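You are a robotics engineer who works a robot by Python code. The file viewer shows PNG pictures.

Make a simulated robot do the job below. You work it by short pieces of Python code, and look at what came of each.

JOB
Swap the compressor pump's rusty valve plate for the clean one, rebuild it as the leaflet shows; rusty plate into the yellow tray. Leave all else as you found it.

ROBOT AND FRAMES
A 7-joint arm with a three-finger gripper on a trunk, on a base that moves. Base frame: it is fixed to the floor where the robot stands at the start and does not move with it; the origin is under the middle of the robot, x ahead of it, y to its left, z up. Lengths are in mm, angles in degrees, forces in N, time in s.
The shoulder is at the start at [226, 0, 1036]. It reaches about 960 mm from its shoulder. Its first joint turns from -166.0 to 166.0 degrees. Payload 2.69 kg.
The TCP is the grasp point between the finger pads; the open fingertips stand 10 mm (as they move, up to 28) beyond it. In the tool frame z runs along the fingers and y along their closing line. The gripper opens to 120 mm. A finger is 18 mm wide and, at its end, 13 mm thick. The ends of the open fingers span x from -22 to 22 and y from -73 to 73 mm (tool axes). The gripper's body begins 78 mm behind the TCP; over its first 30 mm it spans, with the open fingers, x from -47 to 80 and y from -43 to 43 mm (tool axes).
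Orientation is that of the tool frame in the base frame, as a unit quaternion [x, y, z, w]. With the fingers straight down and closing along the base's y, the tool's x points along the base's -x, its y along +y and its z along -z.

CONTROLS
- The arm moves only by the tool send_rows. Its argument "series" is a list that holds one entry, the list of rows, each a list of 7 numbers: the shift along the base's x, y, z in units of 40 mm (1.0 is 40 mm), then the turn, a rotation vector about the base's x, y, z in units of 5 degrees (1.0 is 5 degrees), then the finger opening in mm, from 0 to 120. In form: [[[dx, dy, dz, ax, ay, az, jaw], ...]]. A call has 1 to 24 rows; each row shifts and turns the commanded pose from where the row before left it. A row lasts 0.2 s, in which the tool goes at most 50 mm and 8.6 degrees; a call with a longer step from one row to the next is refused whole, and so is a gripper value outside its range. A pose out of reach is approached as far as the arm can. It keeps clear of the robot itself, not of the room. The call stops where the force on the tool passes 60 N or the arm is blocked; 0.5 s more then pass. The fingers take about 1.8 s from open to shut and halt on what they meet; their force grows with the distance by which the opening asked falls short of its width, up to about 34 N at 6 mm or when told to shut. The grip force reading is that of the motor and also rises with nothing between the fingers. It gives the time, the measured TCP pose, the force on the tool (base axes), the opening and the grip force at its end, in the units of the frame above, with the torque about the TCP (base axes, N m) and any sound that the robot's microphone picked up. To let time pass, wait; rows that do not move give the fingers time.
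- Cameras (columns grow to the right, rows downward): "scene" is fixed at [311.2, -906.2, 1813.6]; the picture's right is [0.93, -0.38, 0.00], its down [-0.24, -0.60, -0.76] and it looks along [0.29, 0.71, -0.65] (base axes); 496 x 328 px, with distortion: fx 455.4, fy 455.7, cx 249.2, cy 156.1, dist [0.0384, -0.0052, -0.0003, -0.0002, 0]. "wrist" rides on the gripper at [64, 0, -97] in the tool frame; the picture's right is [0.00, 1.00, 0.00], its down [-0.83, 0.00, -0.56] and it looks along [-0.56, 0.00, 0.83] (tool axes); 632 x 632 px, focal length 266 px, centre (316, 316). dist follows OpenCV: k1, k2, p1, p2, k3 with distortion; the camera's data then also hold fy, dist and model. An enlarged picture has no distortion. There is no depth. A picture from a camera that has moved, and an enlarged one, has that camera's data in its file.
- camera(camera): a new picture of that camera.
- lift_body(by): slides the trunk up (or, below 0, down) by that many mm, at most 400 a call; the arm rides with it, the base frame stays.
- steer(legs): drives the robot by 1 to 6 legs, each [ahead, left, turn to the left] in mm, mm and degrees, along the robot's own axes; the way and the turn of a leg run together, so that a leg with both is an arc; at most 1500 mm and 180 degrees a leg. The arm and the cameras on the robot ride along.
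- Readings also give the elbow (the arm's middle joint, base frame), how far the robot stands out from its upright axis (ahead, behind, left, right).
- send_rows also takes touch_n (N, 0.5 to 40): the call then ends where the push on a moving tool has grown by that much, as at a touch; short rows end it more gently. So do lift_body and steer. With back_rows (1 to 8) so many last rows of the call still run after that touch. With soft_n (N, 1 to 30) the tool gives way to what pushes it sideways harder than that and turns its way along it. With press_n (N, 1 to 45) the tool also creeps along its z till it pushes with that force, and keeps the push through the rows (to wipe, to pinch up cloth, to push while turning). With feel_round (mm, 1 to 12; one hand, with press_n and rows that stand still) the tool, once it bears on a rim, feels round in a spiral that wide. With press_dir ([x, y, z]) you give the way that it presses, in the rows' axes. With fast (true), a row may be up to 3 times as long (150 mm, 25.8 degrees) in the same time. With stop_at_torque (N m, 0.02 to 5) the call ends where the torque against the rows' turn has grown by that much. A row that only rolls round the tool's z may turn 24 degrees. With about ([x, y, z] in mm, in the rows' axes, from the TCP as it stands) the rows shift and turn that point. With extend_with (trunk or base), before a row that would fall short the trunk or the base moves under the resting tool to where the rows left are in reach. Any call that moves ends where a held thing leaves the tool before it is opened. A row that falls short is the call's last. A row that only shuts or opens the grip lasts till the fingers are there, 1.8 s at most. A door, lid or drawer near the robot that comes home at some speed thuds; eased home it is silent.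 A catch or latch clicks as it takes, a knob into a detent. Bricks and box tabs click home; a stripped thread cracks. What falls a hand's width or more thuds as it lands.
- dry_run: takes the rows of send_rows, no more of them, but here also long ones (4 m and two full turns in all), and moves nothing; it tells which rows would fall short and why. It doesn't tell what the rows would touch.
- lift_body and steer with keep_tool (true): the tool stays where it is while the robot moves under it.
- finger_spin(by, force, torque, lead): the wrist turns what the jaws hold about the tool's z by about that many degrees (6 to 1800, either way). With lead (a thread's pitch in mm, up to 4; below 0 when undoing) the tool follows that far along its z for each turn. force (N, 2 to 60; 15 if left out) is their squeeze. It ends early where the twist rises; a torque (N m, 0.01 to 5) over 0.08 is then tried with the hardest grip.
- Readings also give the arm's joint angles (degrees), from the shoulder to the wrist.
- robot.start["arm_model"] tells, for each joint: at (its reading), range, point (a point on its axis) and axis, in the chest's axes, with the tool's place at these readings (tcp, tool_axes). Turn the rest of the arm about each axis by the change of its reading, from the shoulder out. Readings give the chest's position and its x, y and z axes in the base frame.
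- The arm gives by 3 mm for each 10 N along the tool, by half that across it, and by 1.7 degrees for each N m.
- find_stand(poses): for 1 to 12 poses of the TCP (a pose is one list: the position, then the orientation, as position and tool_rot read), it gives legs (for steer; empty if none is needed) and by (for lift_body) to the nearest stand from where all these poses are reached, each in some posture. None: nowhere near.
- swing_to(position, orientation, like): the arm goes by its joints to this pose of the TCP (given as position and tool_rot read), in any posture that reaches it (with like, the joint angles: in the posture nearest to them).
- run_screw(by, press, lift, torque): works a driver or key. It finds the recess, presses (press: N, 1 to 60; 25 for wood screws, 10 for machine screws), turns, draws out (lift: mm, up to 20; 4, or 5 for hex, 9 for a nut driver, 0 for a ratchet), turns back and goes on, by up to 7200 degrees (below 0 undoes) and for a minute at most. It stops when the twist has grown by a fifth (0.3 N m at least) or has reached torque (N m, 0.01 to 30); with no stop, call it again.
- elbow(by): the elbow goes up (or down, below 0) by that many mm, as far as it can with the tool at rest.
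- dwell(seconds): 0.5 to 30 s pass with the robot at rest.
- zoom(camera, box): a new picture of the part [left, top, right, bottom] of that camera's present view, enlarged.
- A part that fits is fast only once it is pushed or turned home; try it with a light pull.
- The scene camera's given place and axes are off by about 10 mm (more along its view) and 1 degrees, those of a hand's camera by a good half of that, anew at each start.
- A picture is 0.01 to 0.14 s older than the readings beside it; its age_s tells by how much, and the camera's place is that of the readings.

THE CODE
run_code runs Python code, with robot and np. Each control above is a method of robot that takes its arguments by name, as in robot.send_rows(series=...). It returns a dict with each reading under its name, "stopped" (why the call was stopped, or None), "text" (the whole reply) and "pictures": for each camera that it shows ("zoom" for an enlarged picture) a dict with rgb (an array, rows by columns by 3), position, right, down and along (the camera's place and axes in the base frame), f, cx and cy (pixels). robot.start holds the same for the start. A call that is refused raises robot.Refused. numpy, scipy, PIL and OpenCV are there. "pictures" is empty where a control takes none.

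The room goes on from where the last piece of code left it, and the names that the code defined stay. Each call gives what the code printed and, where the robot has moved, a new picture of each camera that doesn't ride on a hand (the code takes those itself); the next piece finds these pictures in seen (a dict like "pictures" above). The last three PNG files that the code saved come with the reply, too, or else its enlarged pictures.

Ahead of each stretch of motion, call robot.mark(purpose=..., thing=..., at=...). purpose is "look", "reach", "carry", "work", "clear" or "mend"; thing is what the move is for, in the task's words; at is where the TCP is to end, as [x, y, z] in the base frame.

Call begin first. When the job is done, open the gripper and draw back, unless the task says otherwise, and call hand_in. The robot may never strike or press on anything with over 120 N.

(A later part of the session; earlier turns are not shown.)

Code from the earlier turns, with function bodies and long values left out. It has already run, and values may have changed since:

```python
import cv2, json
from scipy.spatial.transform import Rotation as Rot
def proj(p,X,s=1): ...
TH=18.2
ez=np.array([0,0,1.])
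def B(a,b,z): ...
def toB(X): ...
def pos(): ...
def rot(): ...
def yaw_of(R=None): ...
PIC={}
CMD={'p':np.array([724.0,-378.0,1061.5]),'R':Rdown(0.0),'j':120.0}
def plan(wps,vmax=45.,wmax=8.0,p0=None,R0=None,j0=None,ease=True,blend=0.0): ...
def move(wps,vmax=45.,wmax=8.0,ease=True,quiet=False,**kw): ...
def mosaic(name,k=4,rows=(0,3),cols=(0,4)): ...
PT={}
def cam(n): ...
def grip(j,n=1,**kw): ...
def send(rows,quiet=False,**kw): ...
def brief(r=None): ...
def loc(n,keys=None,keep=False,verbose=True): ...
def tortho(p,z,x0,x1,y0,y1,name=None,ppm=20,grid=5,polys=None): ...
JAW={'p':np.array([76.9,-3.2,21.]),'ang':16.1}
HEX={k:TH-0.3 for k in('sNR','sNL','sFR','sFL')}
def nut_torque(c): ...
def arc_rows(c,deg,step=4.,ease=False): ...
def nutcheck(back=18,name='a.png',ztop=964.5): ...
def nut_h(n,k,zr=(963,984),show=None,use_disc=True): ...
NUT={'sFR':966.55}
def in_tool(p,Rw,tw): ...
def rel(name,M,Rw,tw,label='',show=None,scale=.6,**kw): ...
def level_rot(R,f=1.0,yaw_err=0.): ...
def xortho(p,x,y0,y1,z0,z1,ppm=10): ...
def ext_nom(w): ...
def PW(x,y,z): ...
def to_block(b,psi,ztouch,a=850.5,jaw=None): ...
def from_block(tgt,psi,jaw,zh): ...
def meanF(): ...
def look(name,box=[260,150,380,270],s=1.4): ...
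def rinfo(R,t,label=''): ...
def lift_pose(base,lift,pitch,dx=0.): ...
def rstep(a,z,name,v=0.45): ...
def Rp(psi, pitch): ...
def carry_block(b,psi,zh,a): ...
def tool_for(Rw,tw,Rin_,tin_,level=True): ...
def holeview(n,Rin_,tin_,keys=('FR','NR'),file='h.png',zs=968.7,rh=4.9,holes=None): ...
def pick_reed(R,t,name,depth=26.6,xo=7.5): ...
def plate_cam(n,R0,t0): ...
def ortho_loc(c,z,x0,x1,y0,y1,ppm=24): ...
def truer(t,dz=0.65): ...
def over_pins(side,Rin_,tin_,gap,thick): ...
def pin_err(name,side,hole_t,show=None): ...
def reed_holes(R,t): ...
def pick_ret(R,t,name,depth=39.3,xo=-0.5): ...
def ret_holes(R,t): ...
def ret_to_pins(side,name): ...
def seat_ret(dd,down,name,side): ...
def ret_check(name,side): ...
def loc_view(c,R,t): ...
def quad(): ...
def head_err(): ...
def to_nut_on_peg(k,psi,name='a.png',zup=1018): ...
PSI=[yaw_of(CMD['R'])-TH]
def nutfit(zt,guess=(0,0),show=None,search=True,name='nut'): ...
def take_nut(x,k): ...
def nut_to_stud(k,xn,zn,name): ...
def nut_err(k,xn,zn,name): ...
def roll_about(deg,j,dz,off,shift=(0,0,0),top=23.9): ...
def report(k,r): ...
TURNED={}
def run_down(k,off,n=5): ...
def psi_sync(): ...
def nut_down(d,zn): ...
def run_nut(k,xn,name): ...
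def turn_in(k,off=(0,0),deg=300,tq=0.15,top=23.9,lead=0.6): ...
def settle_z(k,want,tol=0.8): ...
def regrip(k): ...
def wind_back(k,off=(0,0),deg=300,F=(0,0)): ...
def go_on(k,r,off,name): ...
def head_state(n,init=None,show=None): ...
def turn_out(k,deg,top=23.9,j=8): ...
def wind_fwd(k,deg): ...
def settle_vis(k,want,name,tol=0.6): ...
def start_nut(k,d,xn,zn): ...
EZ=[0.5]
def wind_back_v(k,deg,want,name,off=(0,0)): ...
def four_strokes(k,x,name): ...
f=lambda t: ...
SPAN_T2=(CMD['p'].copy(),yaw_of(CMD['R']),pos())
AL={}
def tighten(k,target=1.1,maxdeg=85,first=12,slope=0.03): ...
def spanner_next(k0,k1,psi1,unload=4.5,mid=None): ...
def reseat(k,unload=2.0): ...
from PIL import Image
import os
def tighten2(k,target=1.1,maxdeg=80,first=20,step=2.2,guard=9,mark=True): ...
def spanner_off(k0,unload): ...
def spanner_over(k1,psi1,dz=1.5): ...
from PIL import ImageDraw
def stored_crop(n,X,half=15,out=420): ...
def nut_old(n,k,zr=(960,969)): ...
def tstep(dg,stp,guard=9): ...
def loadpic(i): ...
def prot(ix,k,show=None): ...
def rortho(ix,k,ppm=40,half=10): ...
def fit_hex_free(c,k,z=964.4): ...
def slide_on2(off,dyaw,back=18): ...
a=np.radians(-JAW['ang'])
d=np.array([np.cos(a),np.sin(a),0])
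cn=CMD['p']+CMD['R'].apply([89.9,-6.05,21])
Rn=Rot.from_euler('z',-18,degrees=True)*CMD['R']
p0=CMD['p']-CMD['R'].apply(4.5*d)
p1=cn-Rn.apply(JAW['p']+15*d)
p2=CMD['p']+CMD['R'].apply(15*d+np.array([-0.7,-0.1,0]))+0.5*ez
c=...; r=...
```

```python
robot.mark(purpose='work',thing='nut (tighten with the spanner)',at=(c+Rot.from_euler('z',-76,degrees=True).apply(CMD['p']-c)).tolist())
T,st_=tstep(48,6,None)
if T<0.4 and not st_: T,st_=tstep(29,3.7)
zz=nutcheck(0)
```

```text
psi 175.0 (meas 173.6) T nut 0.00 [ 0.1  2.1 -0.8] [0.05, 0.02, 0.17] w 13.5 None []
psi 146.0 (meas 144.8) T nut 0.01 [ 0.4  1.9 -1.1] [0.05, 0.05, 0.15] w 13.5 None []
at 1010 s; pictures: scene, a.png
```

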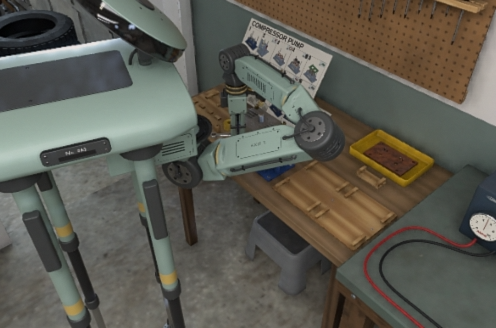

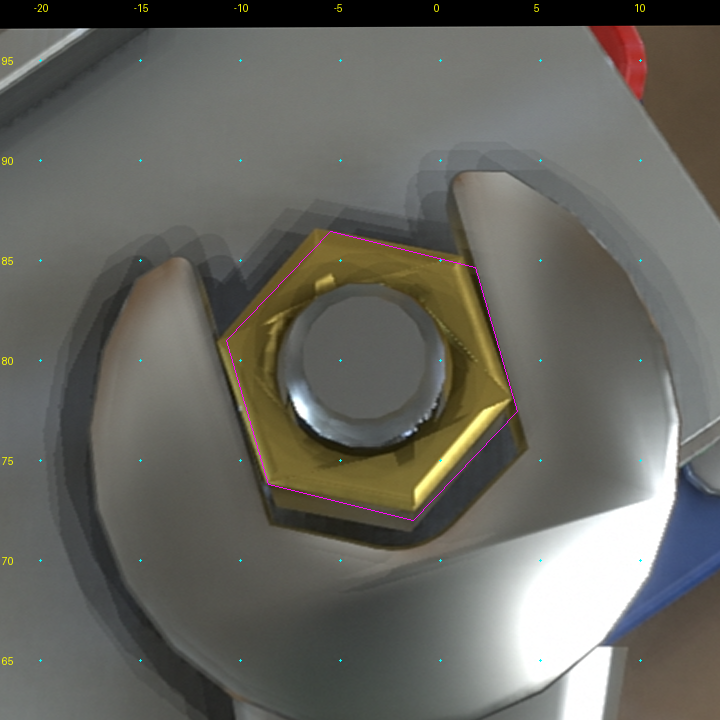

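```python
def reseat2(k,unload,dpsi,back=16.5,lat=0.,lift=0.):
    c=CMD['p']+CMD['R'].apply(JAW['p']+[0,lat,0]); a=np.radians(-JAW['ang']); d=np.array([np.cos(a),np.sin(a),0])
    R1=Rot.from_euler('z',unload,degrees=True)*CMD['R']
    w1=[(c-R1.apply(JAW['p']+1*d),R1,None,4),(c-R1.apply(JAW['p']+back*d),R1,None,6)]
    n=int(np.ceil(dpsi/7.5)); w2=[]
    for i in range(1,n+1):
        Ri=Rot.from_euler('z',dpsi*i/n,degrees=True)*R1; w2.append((c-Ri.apply(JAW['p']+back*d)+lift*np.sin(np.pi*i/n)**.7*ez if i<n else c-Ri.apply(JAW['p']+back*d),Ri))
    t=robot.dry_run(series=[plan(w1+w2,ease=False)[0]])['text']; print(t)
    if 'every row' not in t: return None
    robot.mark(purpose='work',thing='nut (reset the spanner one flat back)',at=(c-w2[-1][1].apply(JAW['p'])).tolist())
    r=move(w1,ease=False,quiet=True)
    if np.linalg.norm(r['wrist_force'])>5: brief(); return None
    move(w2,ease=False); psi_sync(); AL[k]=TH+PSI[0]+180+JAW['ang']; return nutcheck(back)
zz=reseat2('sNR',1.8,60,lat=-0.5,lift=10)
```

```text
every row is in reach
t 1013.6 B [ 707.4 -176.3  981.3] yaw -134.82 tilt 0.34 0.03 F(B) [-0.4 -0.2 -0.2] T [-0.04, -0.01, 0.02] w 13.5 gf 33.6 stop None
    ['stops so far: 1, the hardest at 62 N']
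    meas-cmd(B) [ 0.8 -0.1 -0.5] cmdB [ 706.6 -176.2  981.8] q [60.9, 99.7, -50.3, 145.1, 128.6, -102.6, -133.0] elb [ 584.  -503.  1120.3]
at 1014 s; pictures: scene, a.png
```

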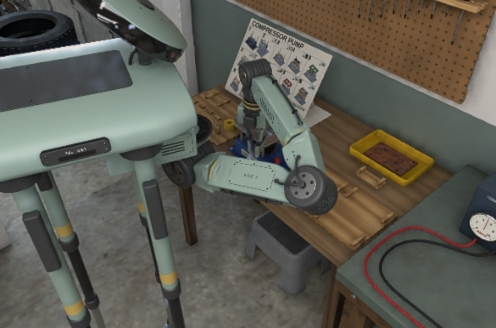

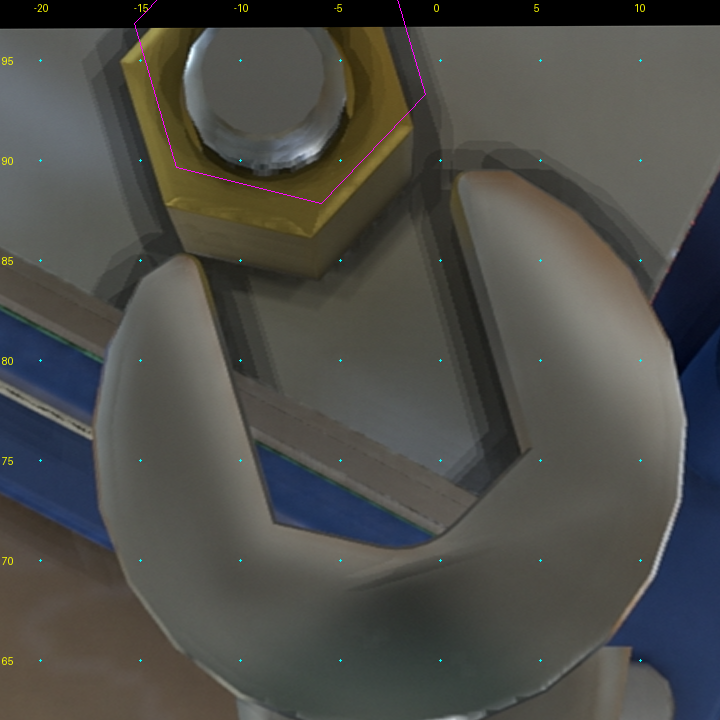

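```python
off=np.array([-1.75,-0.65,0]); lat=off-d*(off@d)
robot.mark(purpose='reach',thing='nut (spanner on)',at=(CMD['p']+CMD['R'].apply(off+16.5*d)).tolist())
p1=CMD['p']+CMD['R'].apply(lat*1.1); p2=CMD['p']+CMD['R'].apply(lat*1.1+2.5*d); p3=CMD['p']+CMD['R'].apply(off+16.5*d)
r=move([(p1,None,None,1.2),(p2,None,None,2.6),(p3,None,None,4.3)],ease=False,touch_n=8); psi_sync()
zz=nutcheck(0,'b.png')
if not r['stopped'] and np.linalg.norm(r['wrist_force'])<5:
    c=CMD['p']+CMD['R'].apply(JAW['p'])
    robot.mark(purpose='work',thing='nut (tighten with the spanner)',at=(c+Rot.from_euler('z',-76,degrees=True).apply(CMD['p']-c)).tolist())
    T,st_=tstep(33,4.2)
    if T<0.9 and not st_: T,st_=tstep(25,3.2)
    if T<0.9 and not st_: T,st_=tstep(12,1.5,8)
    zz=nutcheck(0)
```

```text
t 1015.0 B [ 715.6 -165.3  982. ] yaw -135.44 tilt 0.36 -0.20 F(B) [ 2.  -2.6 -0.5] T [-0.07, -0.04, -0.27] w 13.5 gf 33.9 stop None
    ['stops so far: 1, the hardest at 62 N']
    meas-cmd(B) [-1.  -0.3  0.2] cmdB [ 716.6 -165.   981.8] q [60.7, 104.5, -52.7, 144.1, 128.5, -98.1, -133.6] elb [ 583.9 -492.3 1145.4]
psi 174.8 (meas 174.4) T nut 0.01 [0.6 0.8 0.7] [0.05, -0.04, 0.07] w 13.5 None []
psi 149.8 (meas 149.2) T nut 0.29 [ 2.3 -2.7  0.4] [0.09, 0.0, 0.18] w 13.5 None []
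psi 142.9 (meas 142.9) T nut 0.83 [-0.9 -3.  -0.4] [-0.02, 0.02, 0.59] w 13.5 stopped in row 7: the force on the tool changed by as much as was asked; the commanded pose now lies on the row's line, as far along as the tool got []
at 1021 s; pictures: scene, b.png, a.png
```

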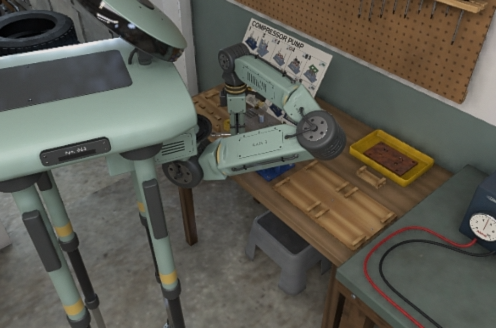

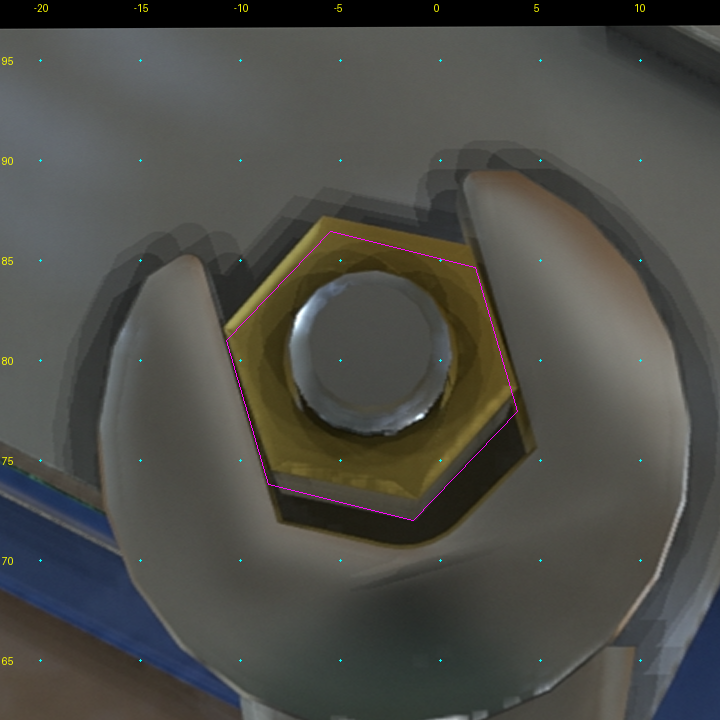

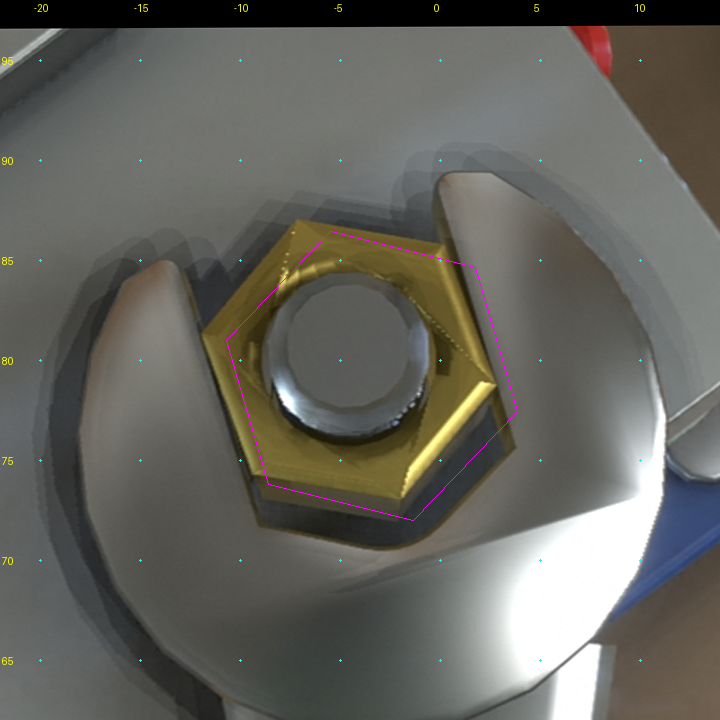

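```python
for n_ in ['m%d'%i for i in range(10,22)]:
    p_=PIC[n_]; print(n_, np.round(toB(p_['tcp']),1).tolist(), 'psi %.0f'%(yaw_of(p_['R'])-TH), 'w',p_['w'])
print(os.path.getsize('printed.txt'))
```

```text
m10 [786.9, -16.6, 983.2] psi -0 w 22.0
m11 [786.9, -19.9, 983.3] psi -0 w 11.8
m12 [788.8, -19.7, 983.0] psi 20 w 12.7
m13 [1021.8, -384.3, 907.4] psi 90 w 35.6
m14 [1023.5, -384.3, 840.4] psi 90 w 26.4
m15 [1023.4, -384.4, 840.4] psi 90 w 13.7
m16 [1024.2, -383.5, 862.4] psi 90 w 13.7
m17 [894.5, -227.1, 978.9] psi -76 w 13.7
m18 [1022.1, -382.9, 847.1] psi 89 w 13.7
m19 [1022.2, -384.6, 841.3] psi 89 w 27.5
m20 [862.8, -138.4, 1003.6] psi 33 w 25.1
m21 [862.0, -137.9, 987.8] psi 33 w 21.4
0
at 1021 s; pictures: none, as the robot has not moved
```

```python
def strip(n,k,ppm=30,half=11,z=964.6):
    c=cam(n); X=PT[k].copy(); X[2]=z; u=(X-c['position'])[:2]; dist=np.linalg.norm(u); u=np.r_[u/dist,0]; v=np.cross(u,ez)
    s=(np.arange(2*half*ppm)+.5)/ppm-half; s2=(np.arange(16*ppm)+.5)/ppm-8
    P=X[None,None]-(s[:,None,None]+1)*u+s2[None,:,None]*v; uv=(proj(c,P)-.5).astype(np.float32)
    I=Image.fromarray(cv2.remap(c['rgb'],uv[...,0],uv[...,1],cv2.INTER_CUBIC)); ImageDraw.Draw(I).text((3,3),'%s %s tan %.3f'%(n,k,dist/(c['position'][2]-968.67)),fill=(0,255,255)); return I
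W_=Image.new('RGB',(4*480,2*660))
for i_,(n_,k_) in enumerate([('m156','sFR'),('m160','sFR'),('m163','sFR'),('m167','sFR'),('m169','sFR'),('m171','sFR'),('m173','sFR'),('m21','sFR')]): W_.paste(strip(n_,k_),((i_%4)*480,(i_//4)*660))
W_.save('a.png'); Image.fromarray(PIC['m157']['rgb']).resize((1264,948),Image.LANCZOS).save('b.png'); Image.fromarray(PIC['m160']['rgb']).resize((1264,948),Image.LANCZOS).save('c.png')
```

```text
at 1021 s; pictures: a.png, b.png, c.png
```

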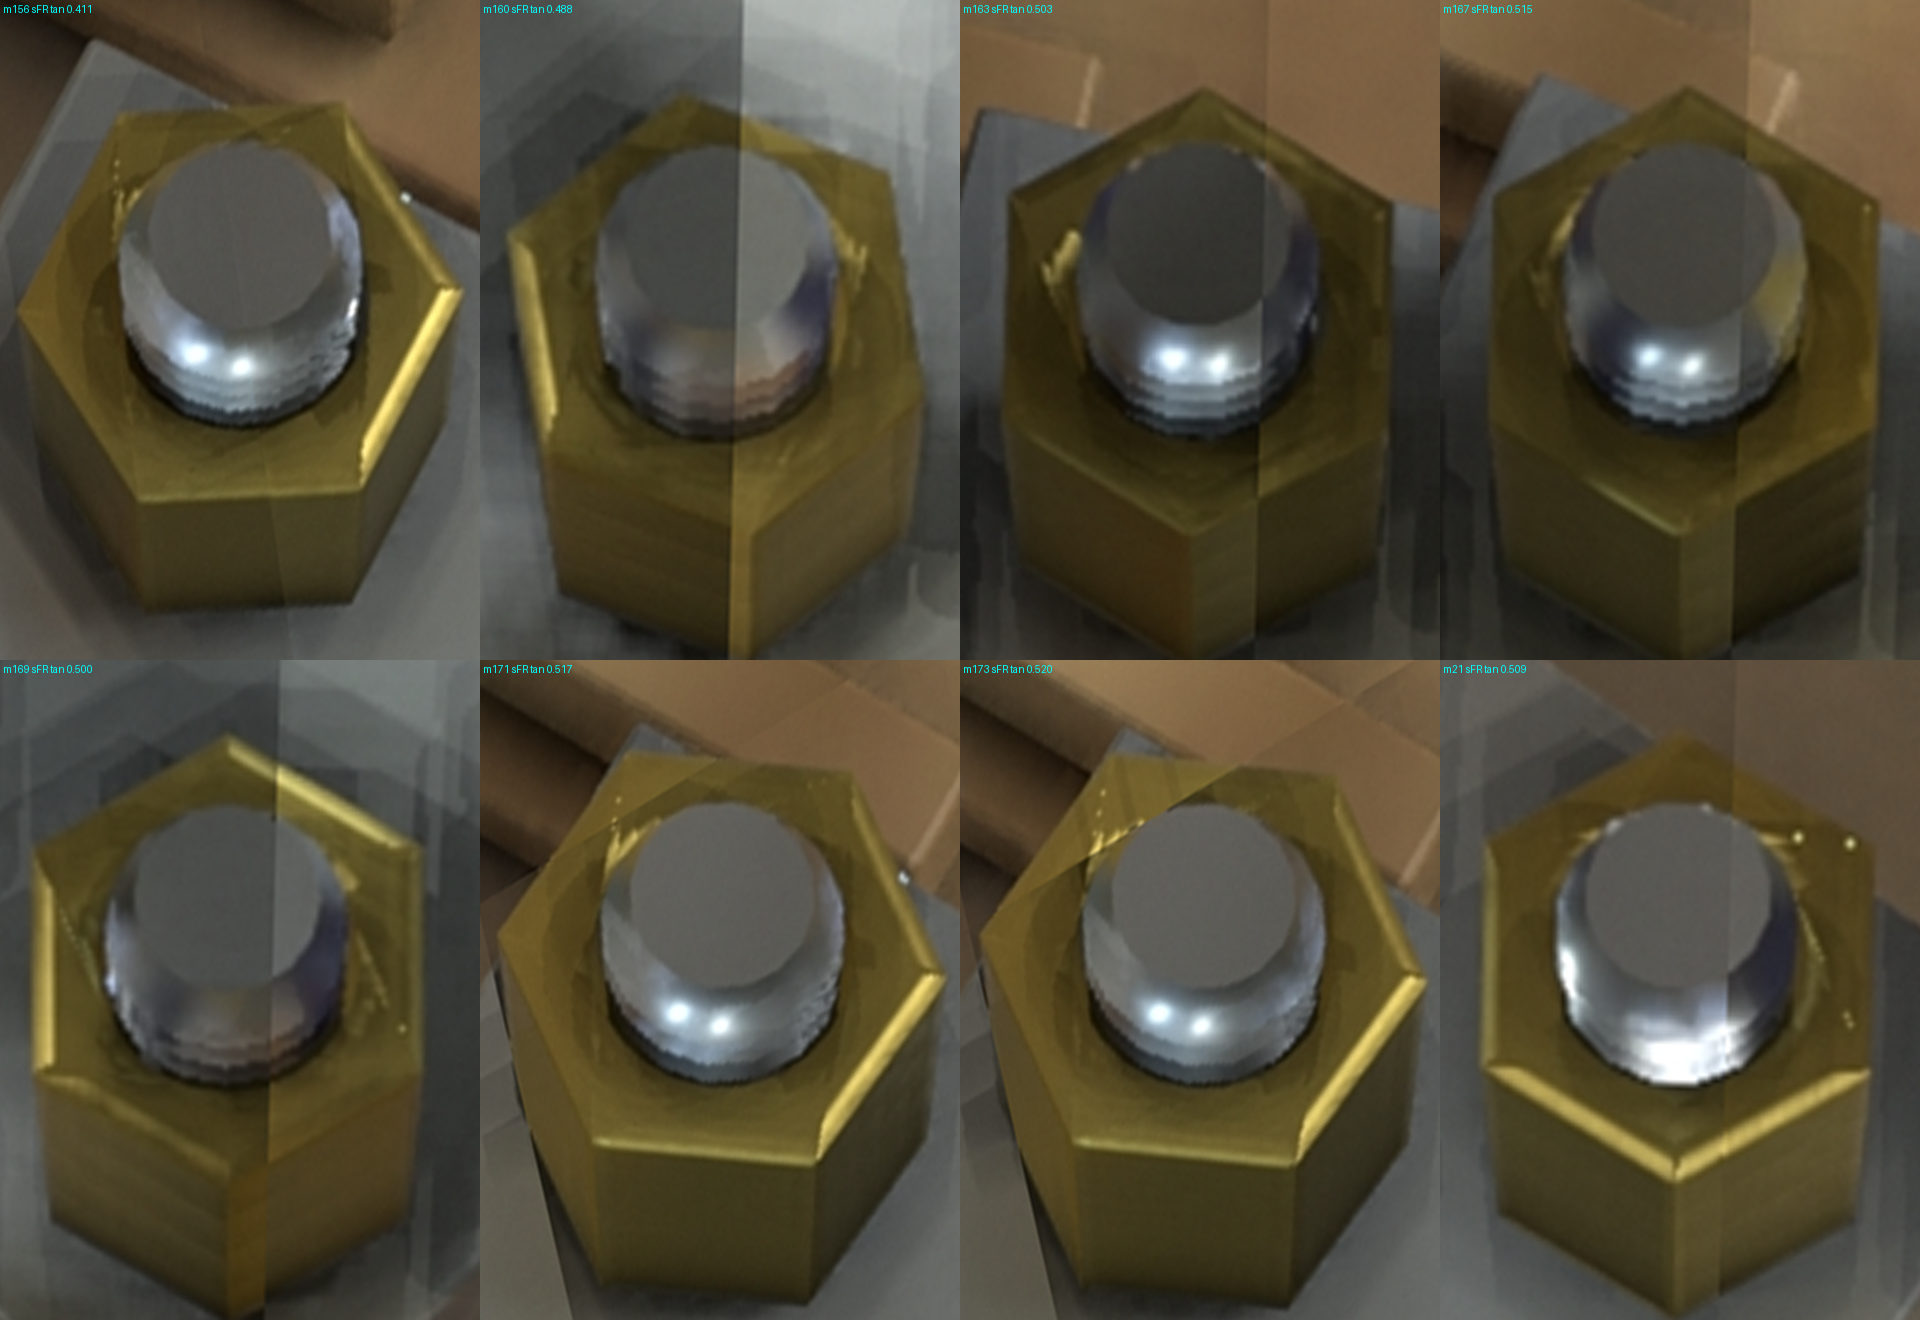

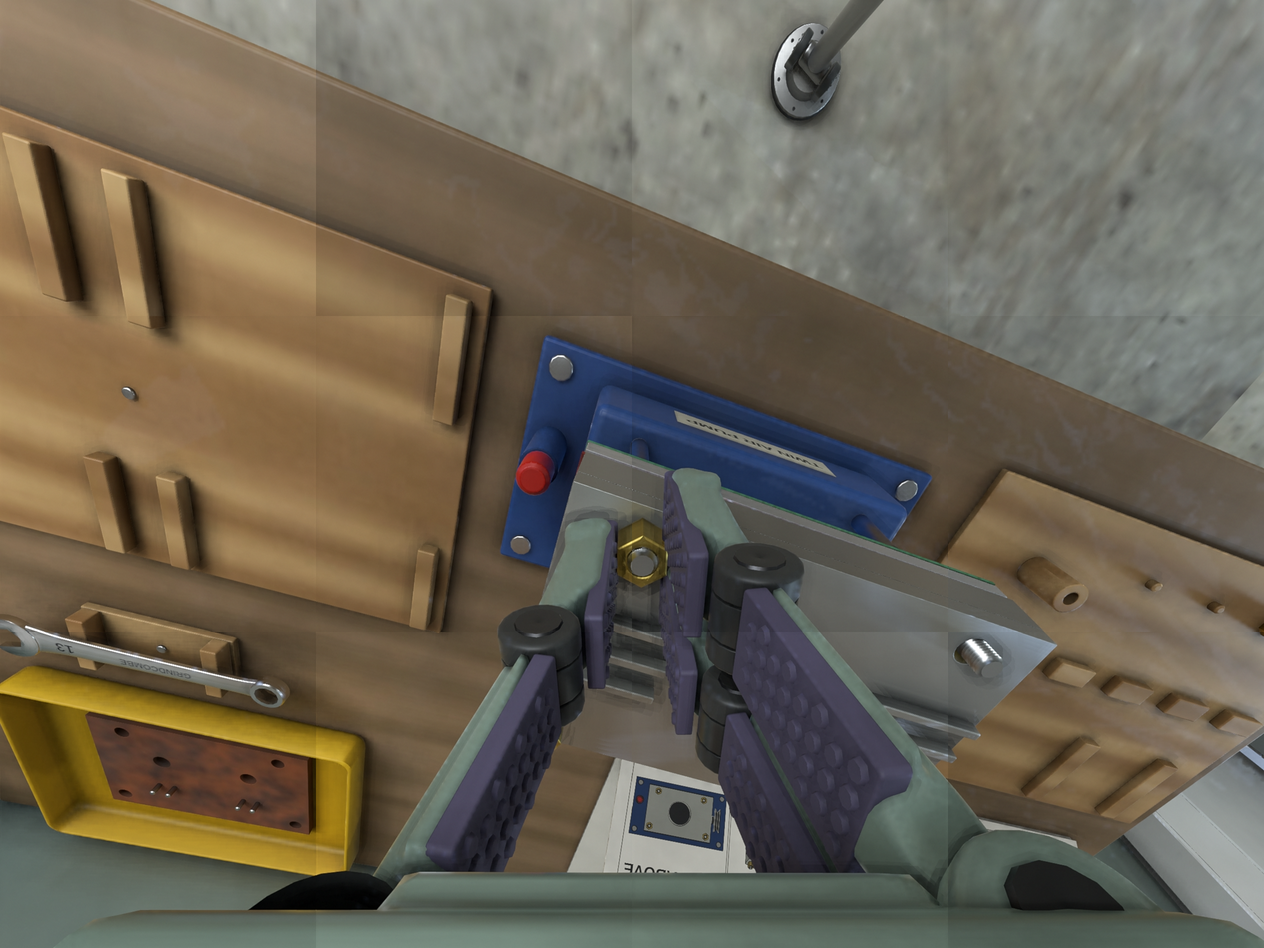

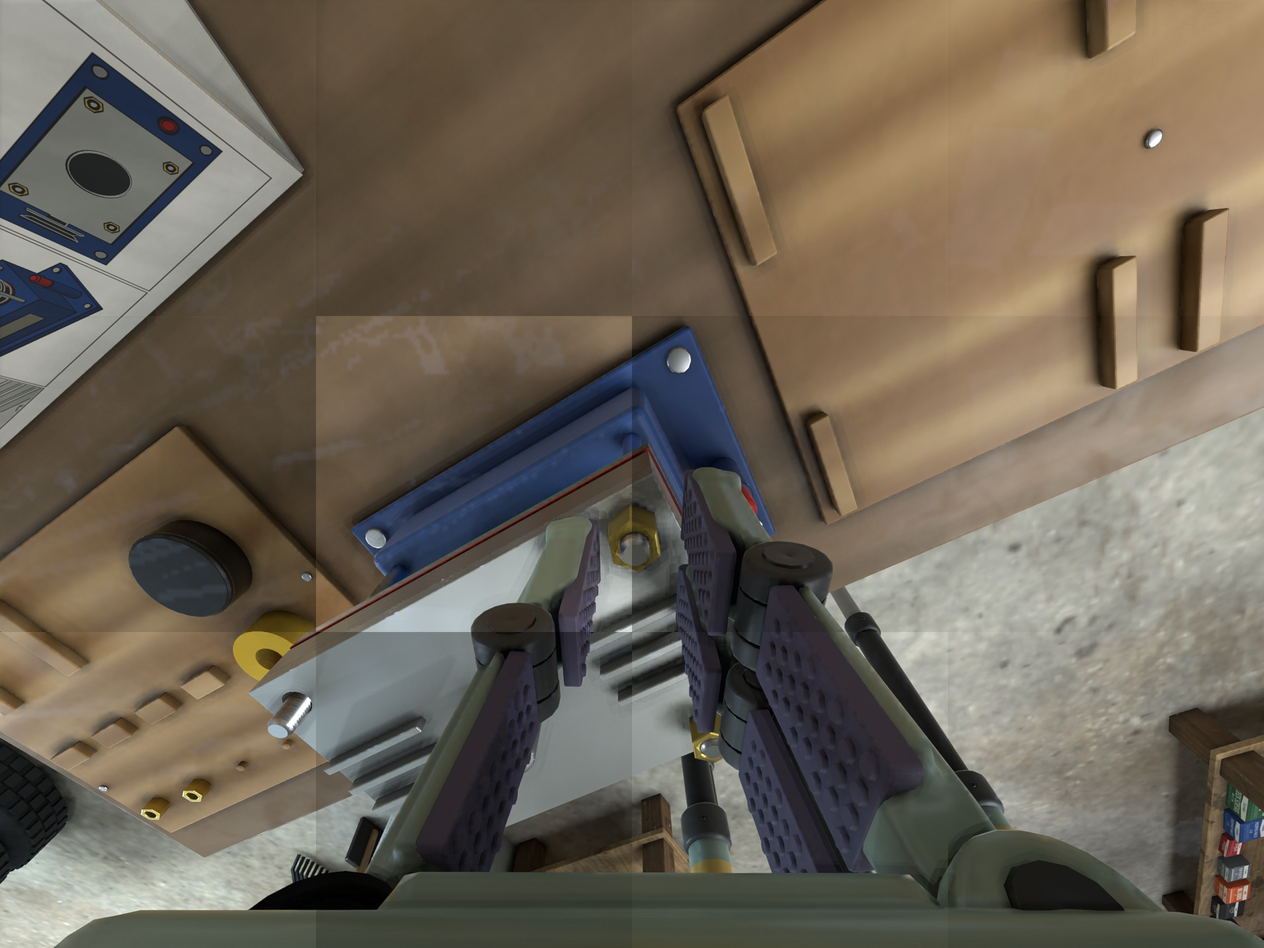

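```python
c=0.5*(c+CMD['p']+CMD['R'].apply([80.0,-3.4,21])) if isinstance(c,np.ndarray) and c.shape==(3,) else CMD['p']+CMD['R'].apply([80.0,-3.4,21])
print(toB(c))
robot.mark(purpose='mend',thing='nut (slacken it to start it again)',at=(c+Rot.from_euler('z',31,degrees=True).apply(CMD['p']-c)).tolist())
r=send(arc_rows(c,33,5.5)); psi_sync(); print('T nut %.2f'%nut_torque(c)); zz=nutcheck(0,'b.png'); yNR=(yaw_of(rot())-TH)%360
if np.linalg.norm(r['wrist_force'])<4.5:
    robot.mark(purpose='clear',thing='nut (spanner off)',at=(CMD['p']+16*ez).tolist())
    R1=Rot.from_euler('z',-1.5,degrees=True)*CMD['R']; p1=c-R1.apply([80.0,-3.4,21])
    r=move([(p1+2*ez,R1,None,3),(p1+16*ez,R1,None,7)],ease=False); psi_sync(); zz=nutcheck(0)
```

```text
[ 785.  -125.7  960.8]
t 1023.1 B [ 706.5 -124.3  982.3] yaw -166.11 tilt 0.72 -0.49 F(B) [ 0.4  3.1 -0.3] T [0.11, 0.04, 0.25] w 13.5 gf 34.1 stop None
    ['stops so far: 1, the hardest at 62 N']
    meas-cmd(B) [ 1.2 -0.3  0.5] cmdB [ 705.3 -124.   981.8] q [49.5, 103.5, -51.3, 145.2, 129.0, -99.4, -90.4] elb [ 648.1 -471.7 1137.9]
T nut 0.00
t 1024.2 B [ 707.8 -121.4  996. ] yaw -168.18 tilt 0.35 -0.55 F(B) [-0.6 -0.5 -1.4] T [-0.01, 0.0, -0.03] w 13.5 gf 33.8 stop None
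    ['stops so far: 1, the hardest at 62 N']
    meas-cmd(B) [ 2.7 -0.2 -1.8] cmdB [ 705.1 -121.3  997.8] q [48.7, 105.4, -49.7, 143.0, 131.4, -100.0, -88.3] elb [ 653.1 -468.  1150.1]
at 1024 s; pictures: scene, b.png, a.png
```

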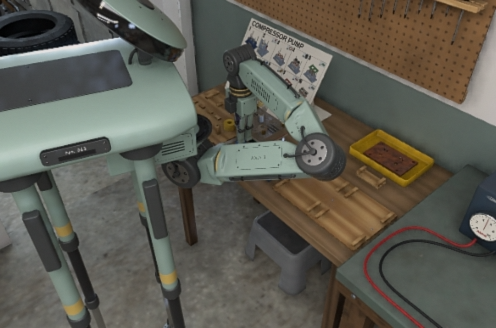

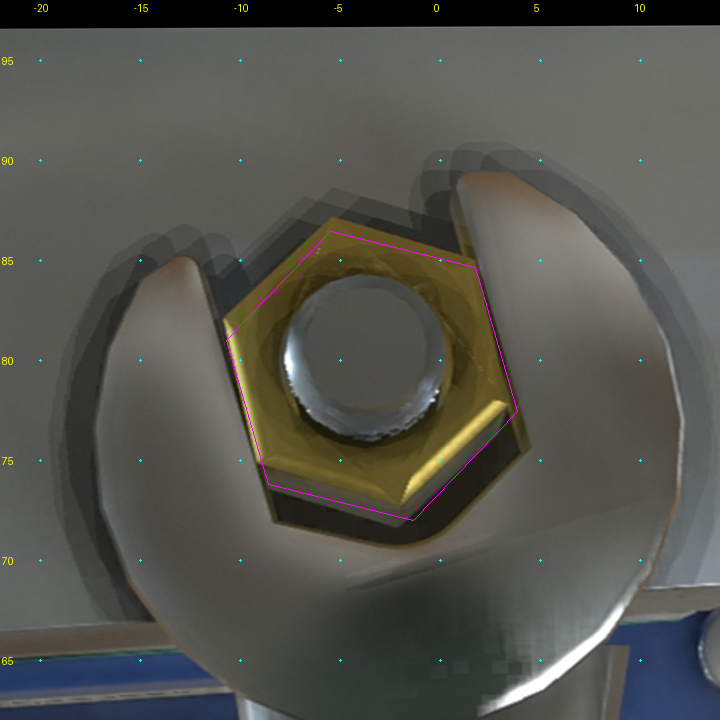

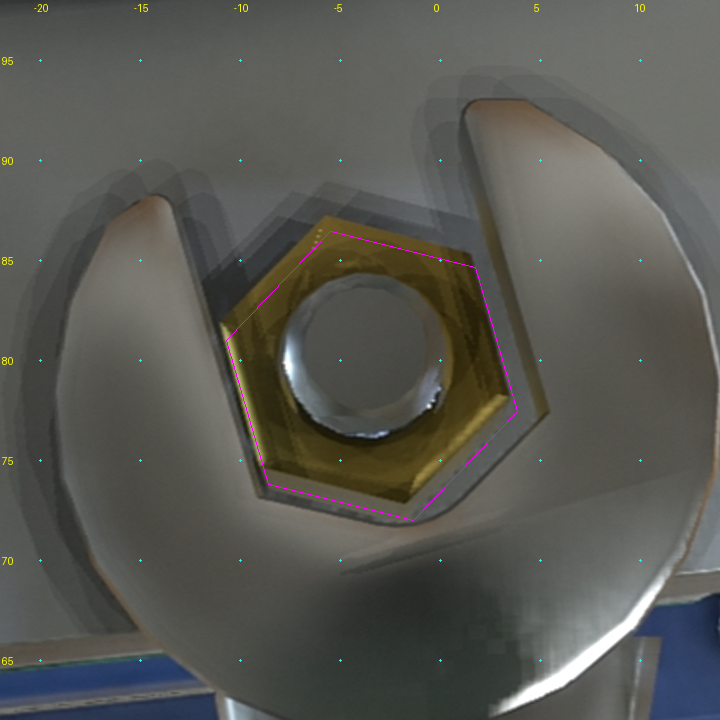

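```python
HEX['sNR']=9.3
pS=SPAN_T2[0].copy(); yS=SPAN_T2[1]; psi_sync(); c0=toB(CMD['p']); sB=toB(pS)
wps=[(B(c0[0]+6,c0[1]-6,1016),None,None,18),(B(850,-280,1012),TH+125),(B(sB[0]-12,sB[1]+6,895),yS+2),(B(sB[0]-0.8,sB[1],853),yS,None,16)]
rows=plan(wps)[0]; print(len(rows),robot.dry_run(series=[rows[:24]])['text'])
robot.mark(purpose='carry',thing='spanner (to its cradle)',at=pS.tolist())
move(wps); psi_sync(); mosaic('m195')
def tview(n,zw,name=None,x0=-85,x1=100,y0=-35,y1=35,ppm=6):
    p_=PIC[n]; return tortho(p_,p_['tcp'][2]-zw,x0,x1,y0,y1,None,ppm)
W_=Image.new('RGB',(1400,700))
for i_,n_ in enumerate(['m195','m187']): W_.paste(Image.fromarray(PIC[n_]['rgb'][0:1400,564:1964]).resize((700,700),Image.LANCZOS),(700*i_,0))
W_.save('a.png')
```

```text
16 every row is in reach
t 1027.9 B [1024.2 -382.3  853.3] yaw 107.40 tilt -0.84 -0.60 F(B) [-0.2  0.6 -0.2] T [0.0, 0.0, -0.03] w 13.5 gf 33.8 stop None
    ['stops so far: 1, the hardest at 62 N']
    meas-cmd(B) [ 1.5 -0.1  0.3] cmdB [1022.7 -382.2  853. ] q [46.2, 99.1, -92.0, 84.3, 98.9, -90.0, -69.5] elb [ 678.9 -469.3 1088.8]
at 1028 s; pictures: scene, a.png
```

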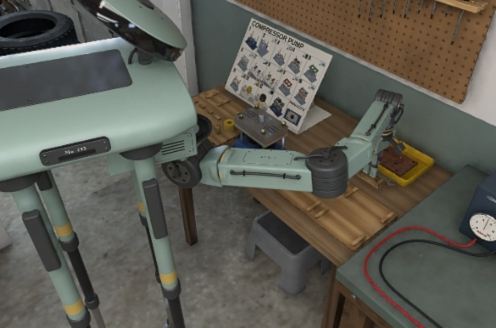

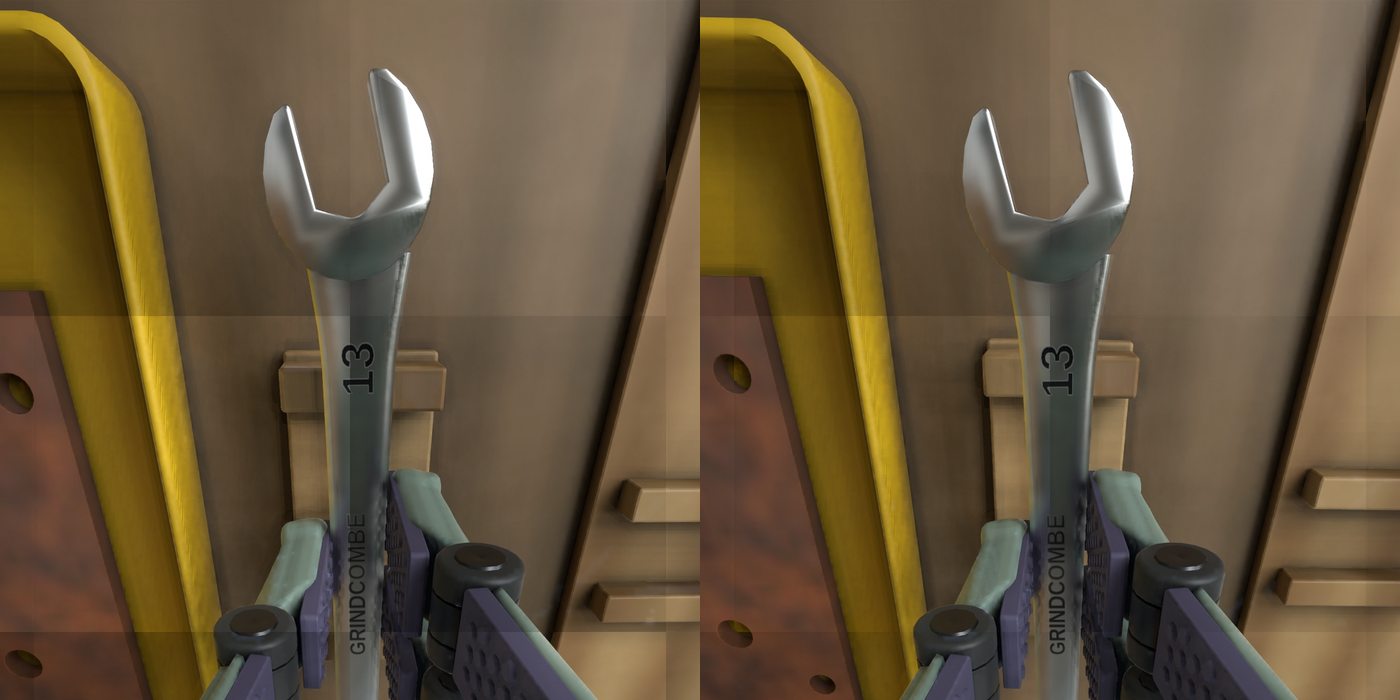

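```python
p=CMD['p'].copy(); p[2]=843.5; p2=p.copy(); p2[2]=837.5
r=move([(p,None,None,5),(p2,None,None,2.0)],ease=False,touch_n=3)
SPAN_T3=(CMD['p'].copy(),yaw_of(CMD['R']),pos())
if pos()[2]<842:
    robot.mark(purpose='clear',thing='spanner',at=(CMD['p']+30*ez).tolist())
    r=grip(26); mosaic('m196'); Image.fromarray(PIC['m196']['rgb'][0:1800,364:2164]).resize((900,900),Image.LANCZOS).save('a.png')
```

```text
t 1029.6 B [1023.6 -382.4  840.5] yaw 107.40 tilt -0.91 -0.51 F(B) [-0.6 -0.8  0.5] T [-0.04, 0.0, -0.03] w 13.5 gf 34.0 stop stopped in row 5: the force on the tool changed by as much as was asked; the commanded pose now lies on the row's line, as far along as the tool got
    ['stops so far: 1, the hardest at 62 N']
    meas-cmd(B) [ 0.8 -0.2  0. ] cmdB [1022.7 -382.2  840.5] q [46.3, 97.9, -92.5, 84.8, 97.8, -89.2, -69.2] elb [ 677.8 -470.  1082.6]
t 1030.4 B [1023.6 -382.4  840.4] yaw 107.40 tilt -0.91 -0.51 F(B) [-0.2  0.8  1.3] T [-0.01, -0.02, -0.02] w 26.3 gf 0.1 stop None
    ['mean force: [0.14, -0.08, -0.16]', 'stops so far: 1, the hardest at 62 N']
    meas-cmd(B) [ 0.8 -0.2 -0.1] cmdB [1022.7 -382.2  840.5] q [46.3, 97.9, -92.5, 84.8, 97.8, -89.2, -69.2] elb [ 677.8 -470.  1082.6]
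at 1030 s; pictures: scene, a.png
```

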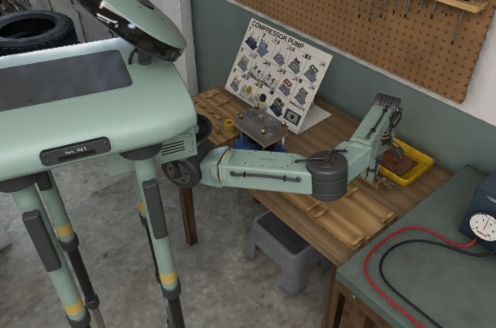

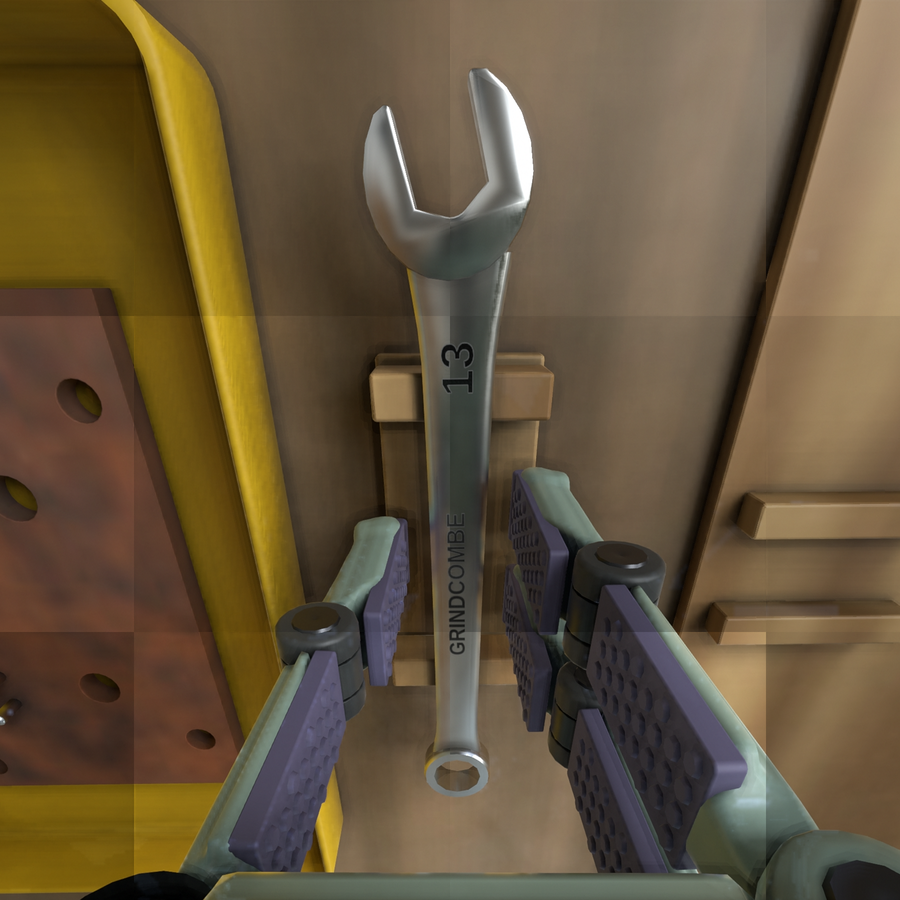

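```python
k='sNR'; s=toB(PT[k]); c0=toB(CMD['p']); y0=PSI[0]; psi=9.3-60; f=lambda t: TH+y0+t*(psi-y0)
wps=[(B(c0[0],c0[1],872),None,None,18),(B(900,-270,1005),f(.5),21),(B(s[0]+6,s[1]-8,1018),f(.95)),(B(s[0]-0.8,s[1],1000),f(1),21,10)]
rows=plan(wps)[0]; print(len(rows),robot.dry_run(series=[rows[:24]])['text'])
robot.mark(purpose='reach',thing='nut (near right, to start it again)',at=B(s[0],s[1],990).tolist())
move(wps); PSI[0]=psi; mosaic('m197'); tt=loc('m197'); print(nut_h('m197',k,(962,968),'a.png')); head_state('m197')
Image.fromarray(PIC['m197']['rgb']).resize((1264,948),Image.LANCZOS).save('b.png')
```

```text
22 every row is in reach
t 1035.3 B [ 787.6 -127.1  999.3] yaw -33.25 tilt 0.23 0.54 F(B) [-0.2  0.4 -0.3] T [0.02, -0.01, 0.01] w 21.8 gf 0.1 stop None
    ['stops so far: 1, the hardest at 62 N']
    meas-cmd(B) [ 2.1 -0.5 -0.7] cmdB [ 785.6 -126.5 1000. ] q [50.5, 112.1, -61.1, 131.9, 125.5, -94.0, 121.8] elb [ 639.7 -455.2 1182.6]
m197 true [786.64, -126.88, 999.57] yaw -33.18 true-cmd [1.09, -0.37, -0.43] true-meas [-1.   0.2  0.3] {'sNL': [-0.4, -0.2], 'sFL': [0.2, 0.1]}
({'z': np.float64(965.43), 'ang': np.float64(9.3), 'd': [-0.08, 0.4], 'score': np.float64(2.32)}, None)
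m197 c [824.27, -72.62, 952.43] psi -0.48 pitch(up at rear) 0.03 roll -0.04
   head top at studs {'NL': 952.36, 'NR': 952.4, 'FL': 952.41, 'FR': 952.56}
at 1035 s; pictures: scene, a.png, b.png
```

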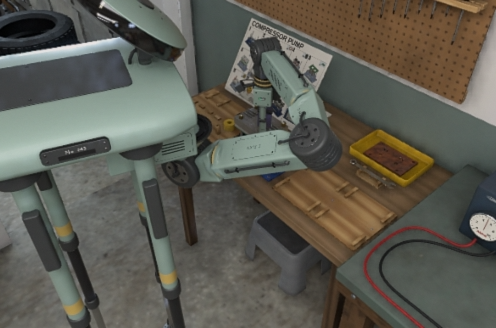

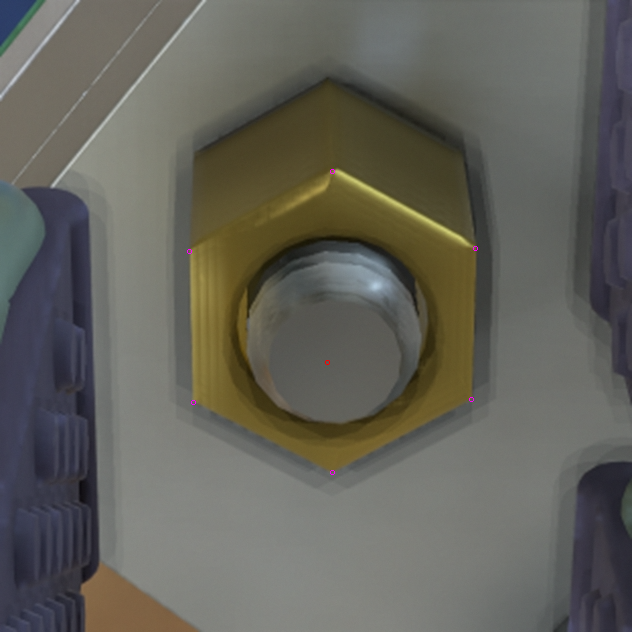

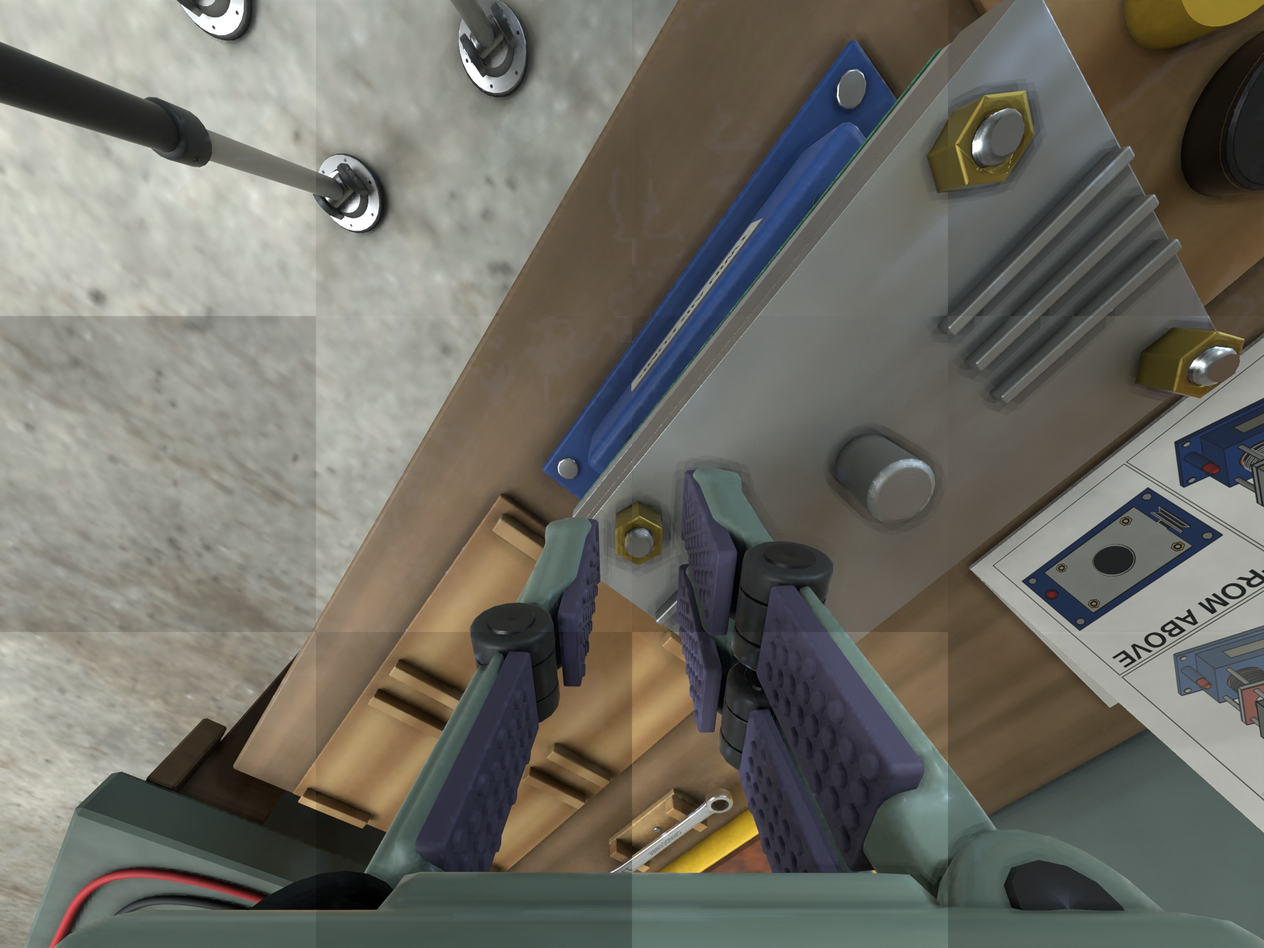

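```python
NUT[k]=964.6; TURNED[k]=0; EZ[0]=0.
p=CMD['p']+0.7*(PT[k]-tt)*[1,1,0]; p[2]=990.2
move([(p,None,20,5)],ease=False,touch_n=6)
settle_vis(k,990.1,'m198',tol=0.7)
robot.mark(purpose='mend',thing='nut (run it off)',at=(PT[k]*[1,1,0]+993*ez).tolist())
r=grip(8)
if 11.5<r['grip_width']<14.2 and np.linalg.norm(r['wrist_force'])<8:
    r=turn_out(k,274)
    mosaic('m199'); tt=loc('m199'); print(nut_h('m199',k,(962,970),'a.png'))
```

```text
t 1036.2 B [ 786.5 -126.5  990.2] yaw -33.25 tilt 0.23 0.54 F(B) [ 0.7 -0.3 -0.5] T [-0.01, 0.01, -0.03] w 20.0 gf 0.1 stop None
    ['stops so far: 1, the hardest at 62 N']
    meas-cmd(B) [ 1.2 -0.2  0. ] cmdB [ 785.4 -126.3  990.2] q [50.4, 111.7, -62.2, 132.9, 124.5, -93.1, 122.2] elb [ 639.  -459.4 1180.5]
   settle: dz -0.05 lat [ 0.4 -0.1]
t 1037.0 B [ 786.5 -126.5  990.3] yaw -32.99 tilt 0.30 0.63 F(B) [-0.1  1.1  0. ] T [0.01, 0.0, 0.02] w 13.3 gf 23.6 stop None
    ['mean force: [0.2, 0.09, -0.02]', 'stops so far: 1, the hardest at 62 N']
    meas-cmd(B) [ 1.2 -0.2  0.1] cmdB [ 785.4 -126.3  990.2] q [50.4, 111.7, -62.2, 132.9, 124.5, -93.2, 122.2] elb [ 639.  -459.4 1180.5]
sNR top 965.55 t 1040.0 w 13.3 F [3.2 2.8 5.8] Tz 0.01 m [ 786.  -125.8  990.3] m-c [ 0.7  0.5 -0.5] q7 -145.5 None []
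m199 true [785.98, -126.05, 990.79] yaw -119.07 true-cmd [0.62, 0.21, 0.02] true-meas [-0.1 -0.3  0.5] {'sNL': [0.4, -0.3], 'sNR': [-0.7, 0.5], 'sFR': [0.1, -0.1]}
({'z': np.float64(966.02), 'ang': np.float64(39.7), 'd': [0.19, 0.17], 'score': np.float64(2.39)}, array([-0., -0.,  0.]))
at 1040 s; pictures: scene, a.png
```

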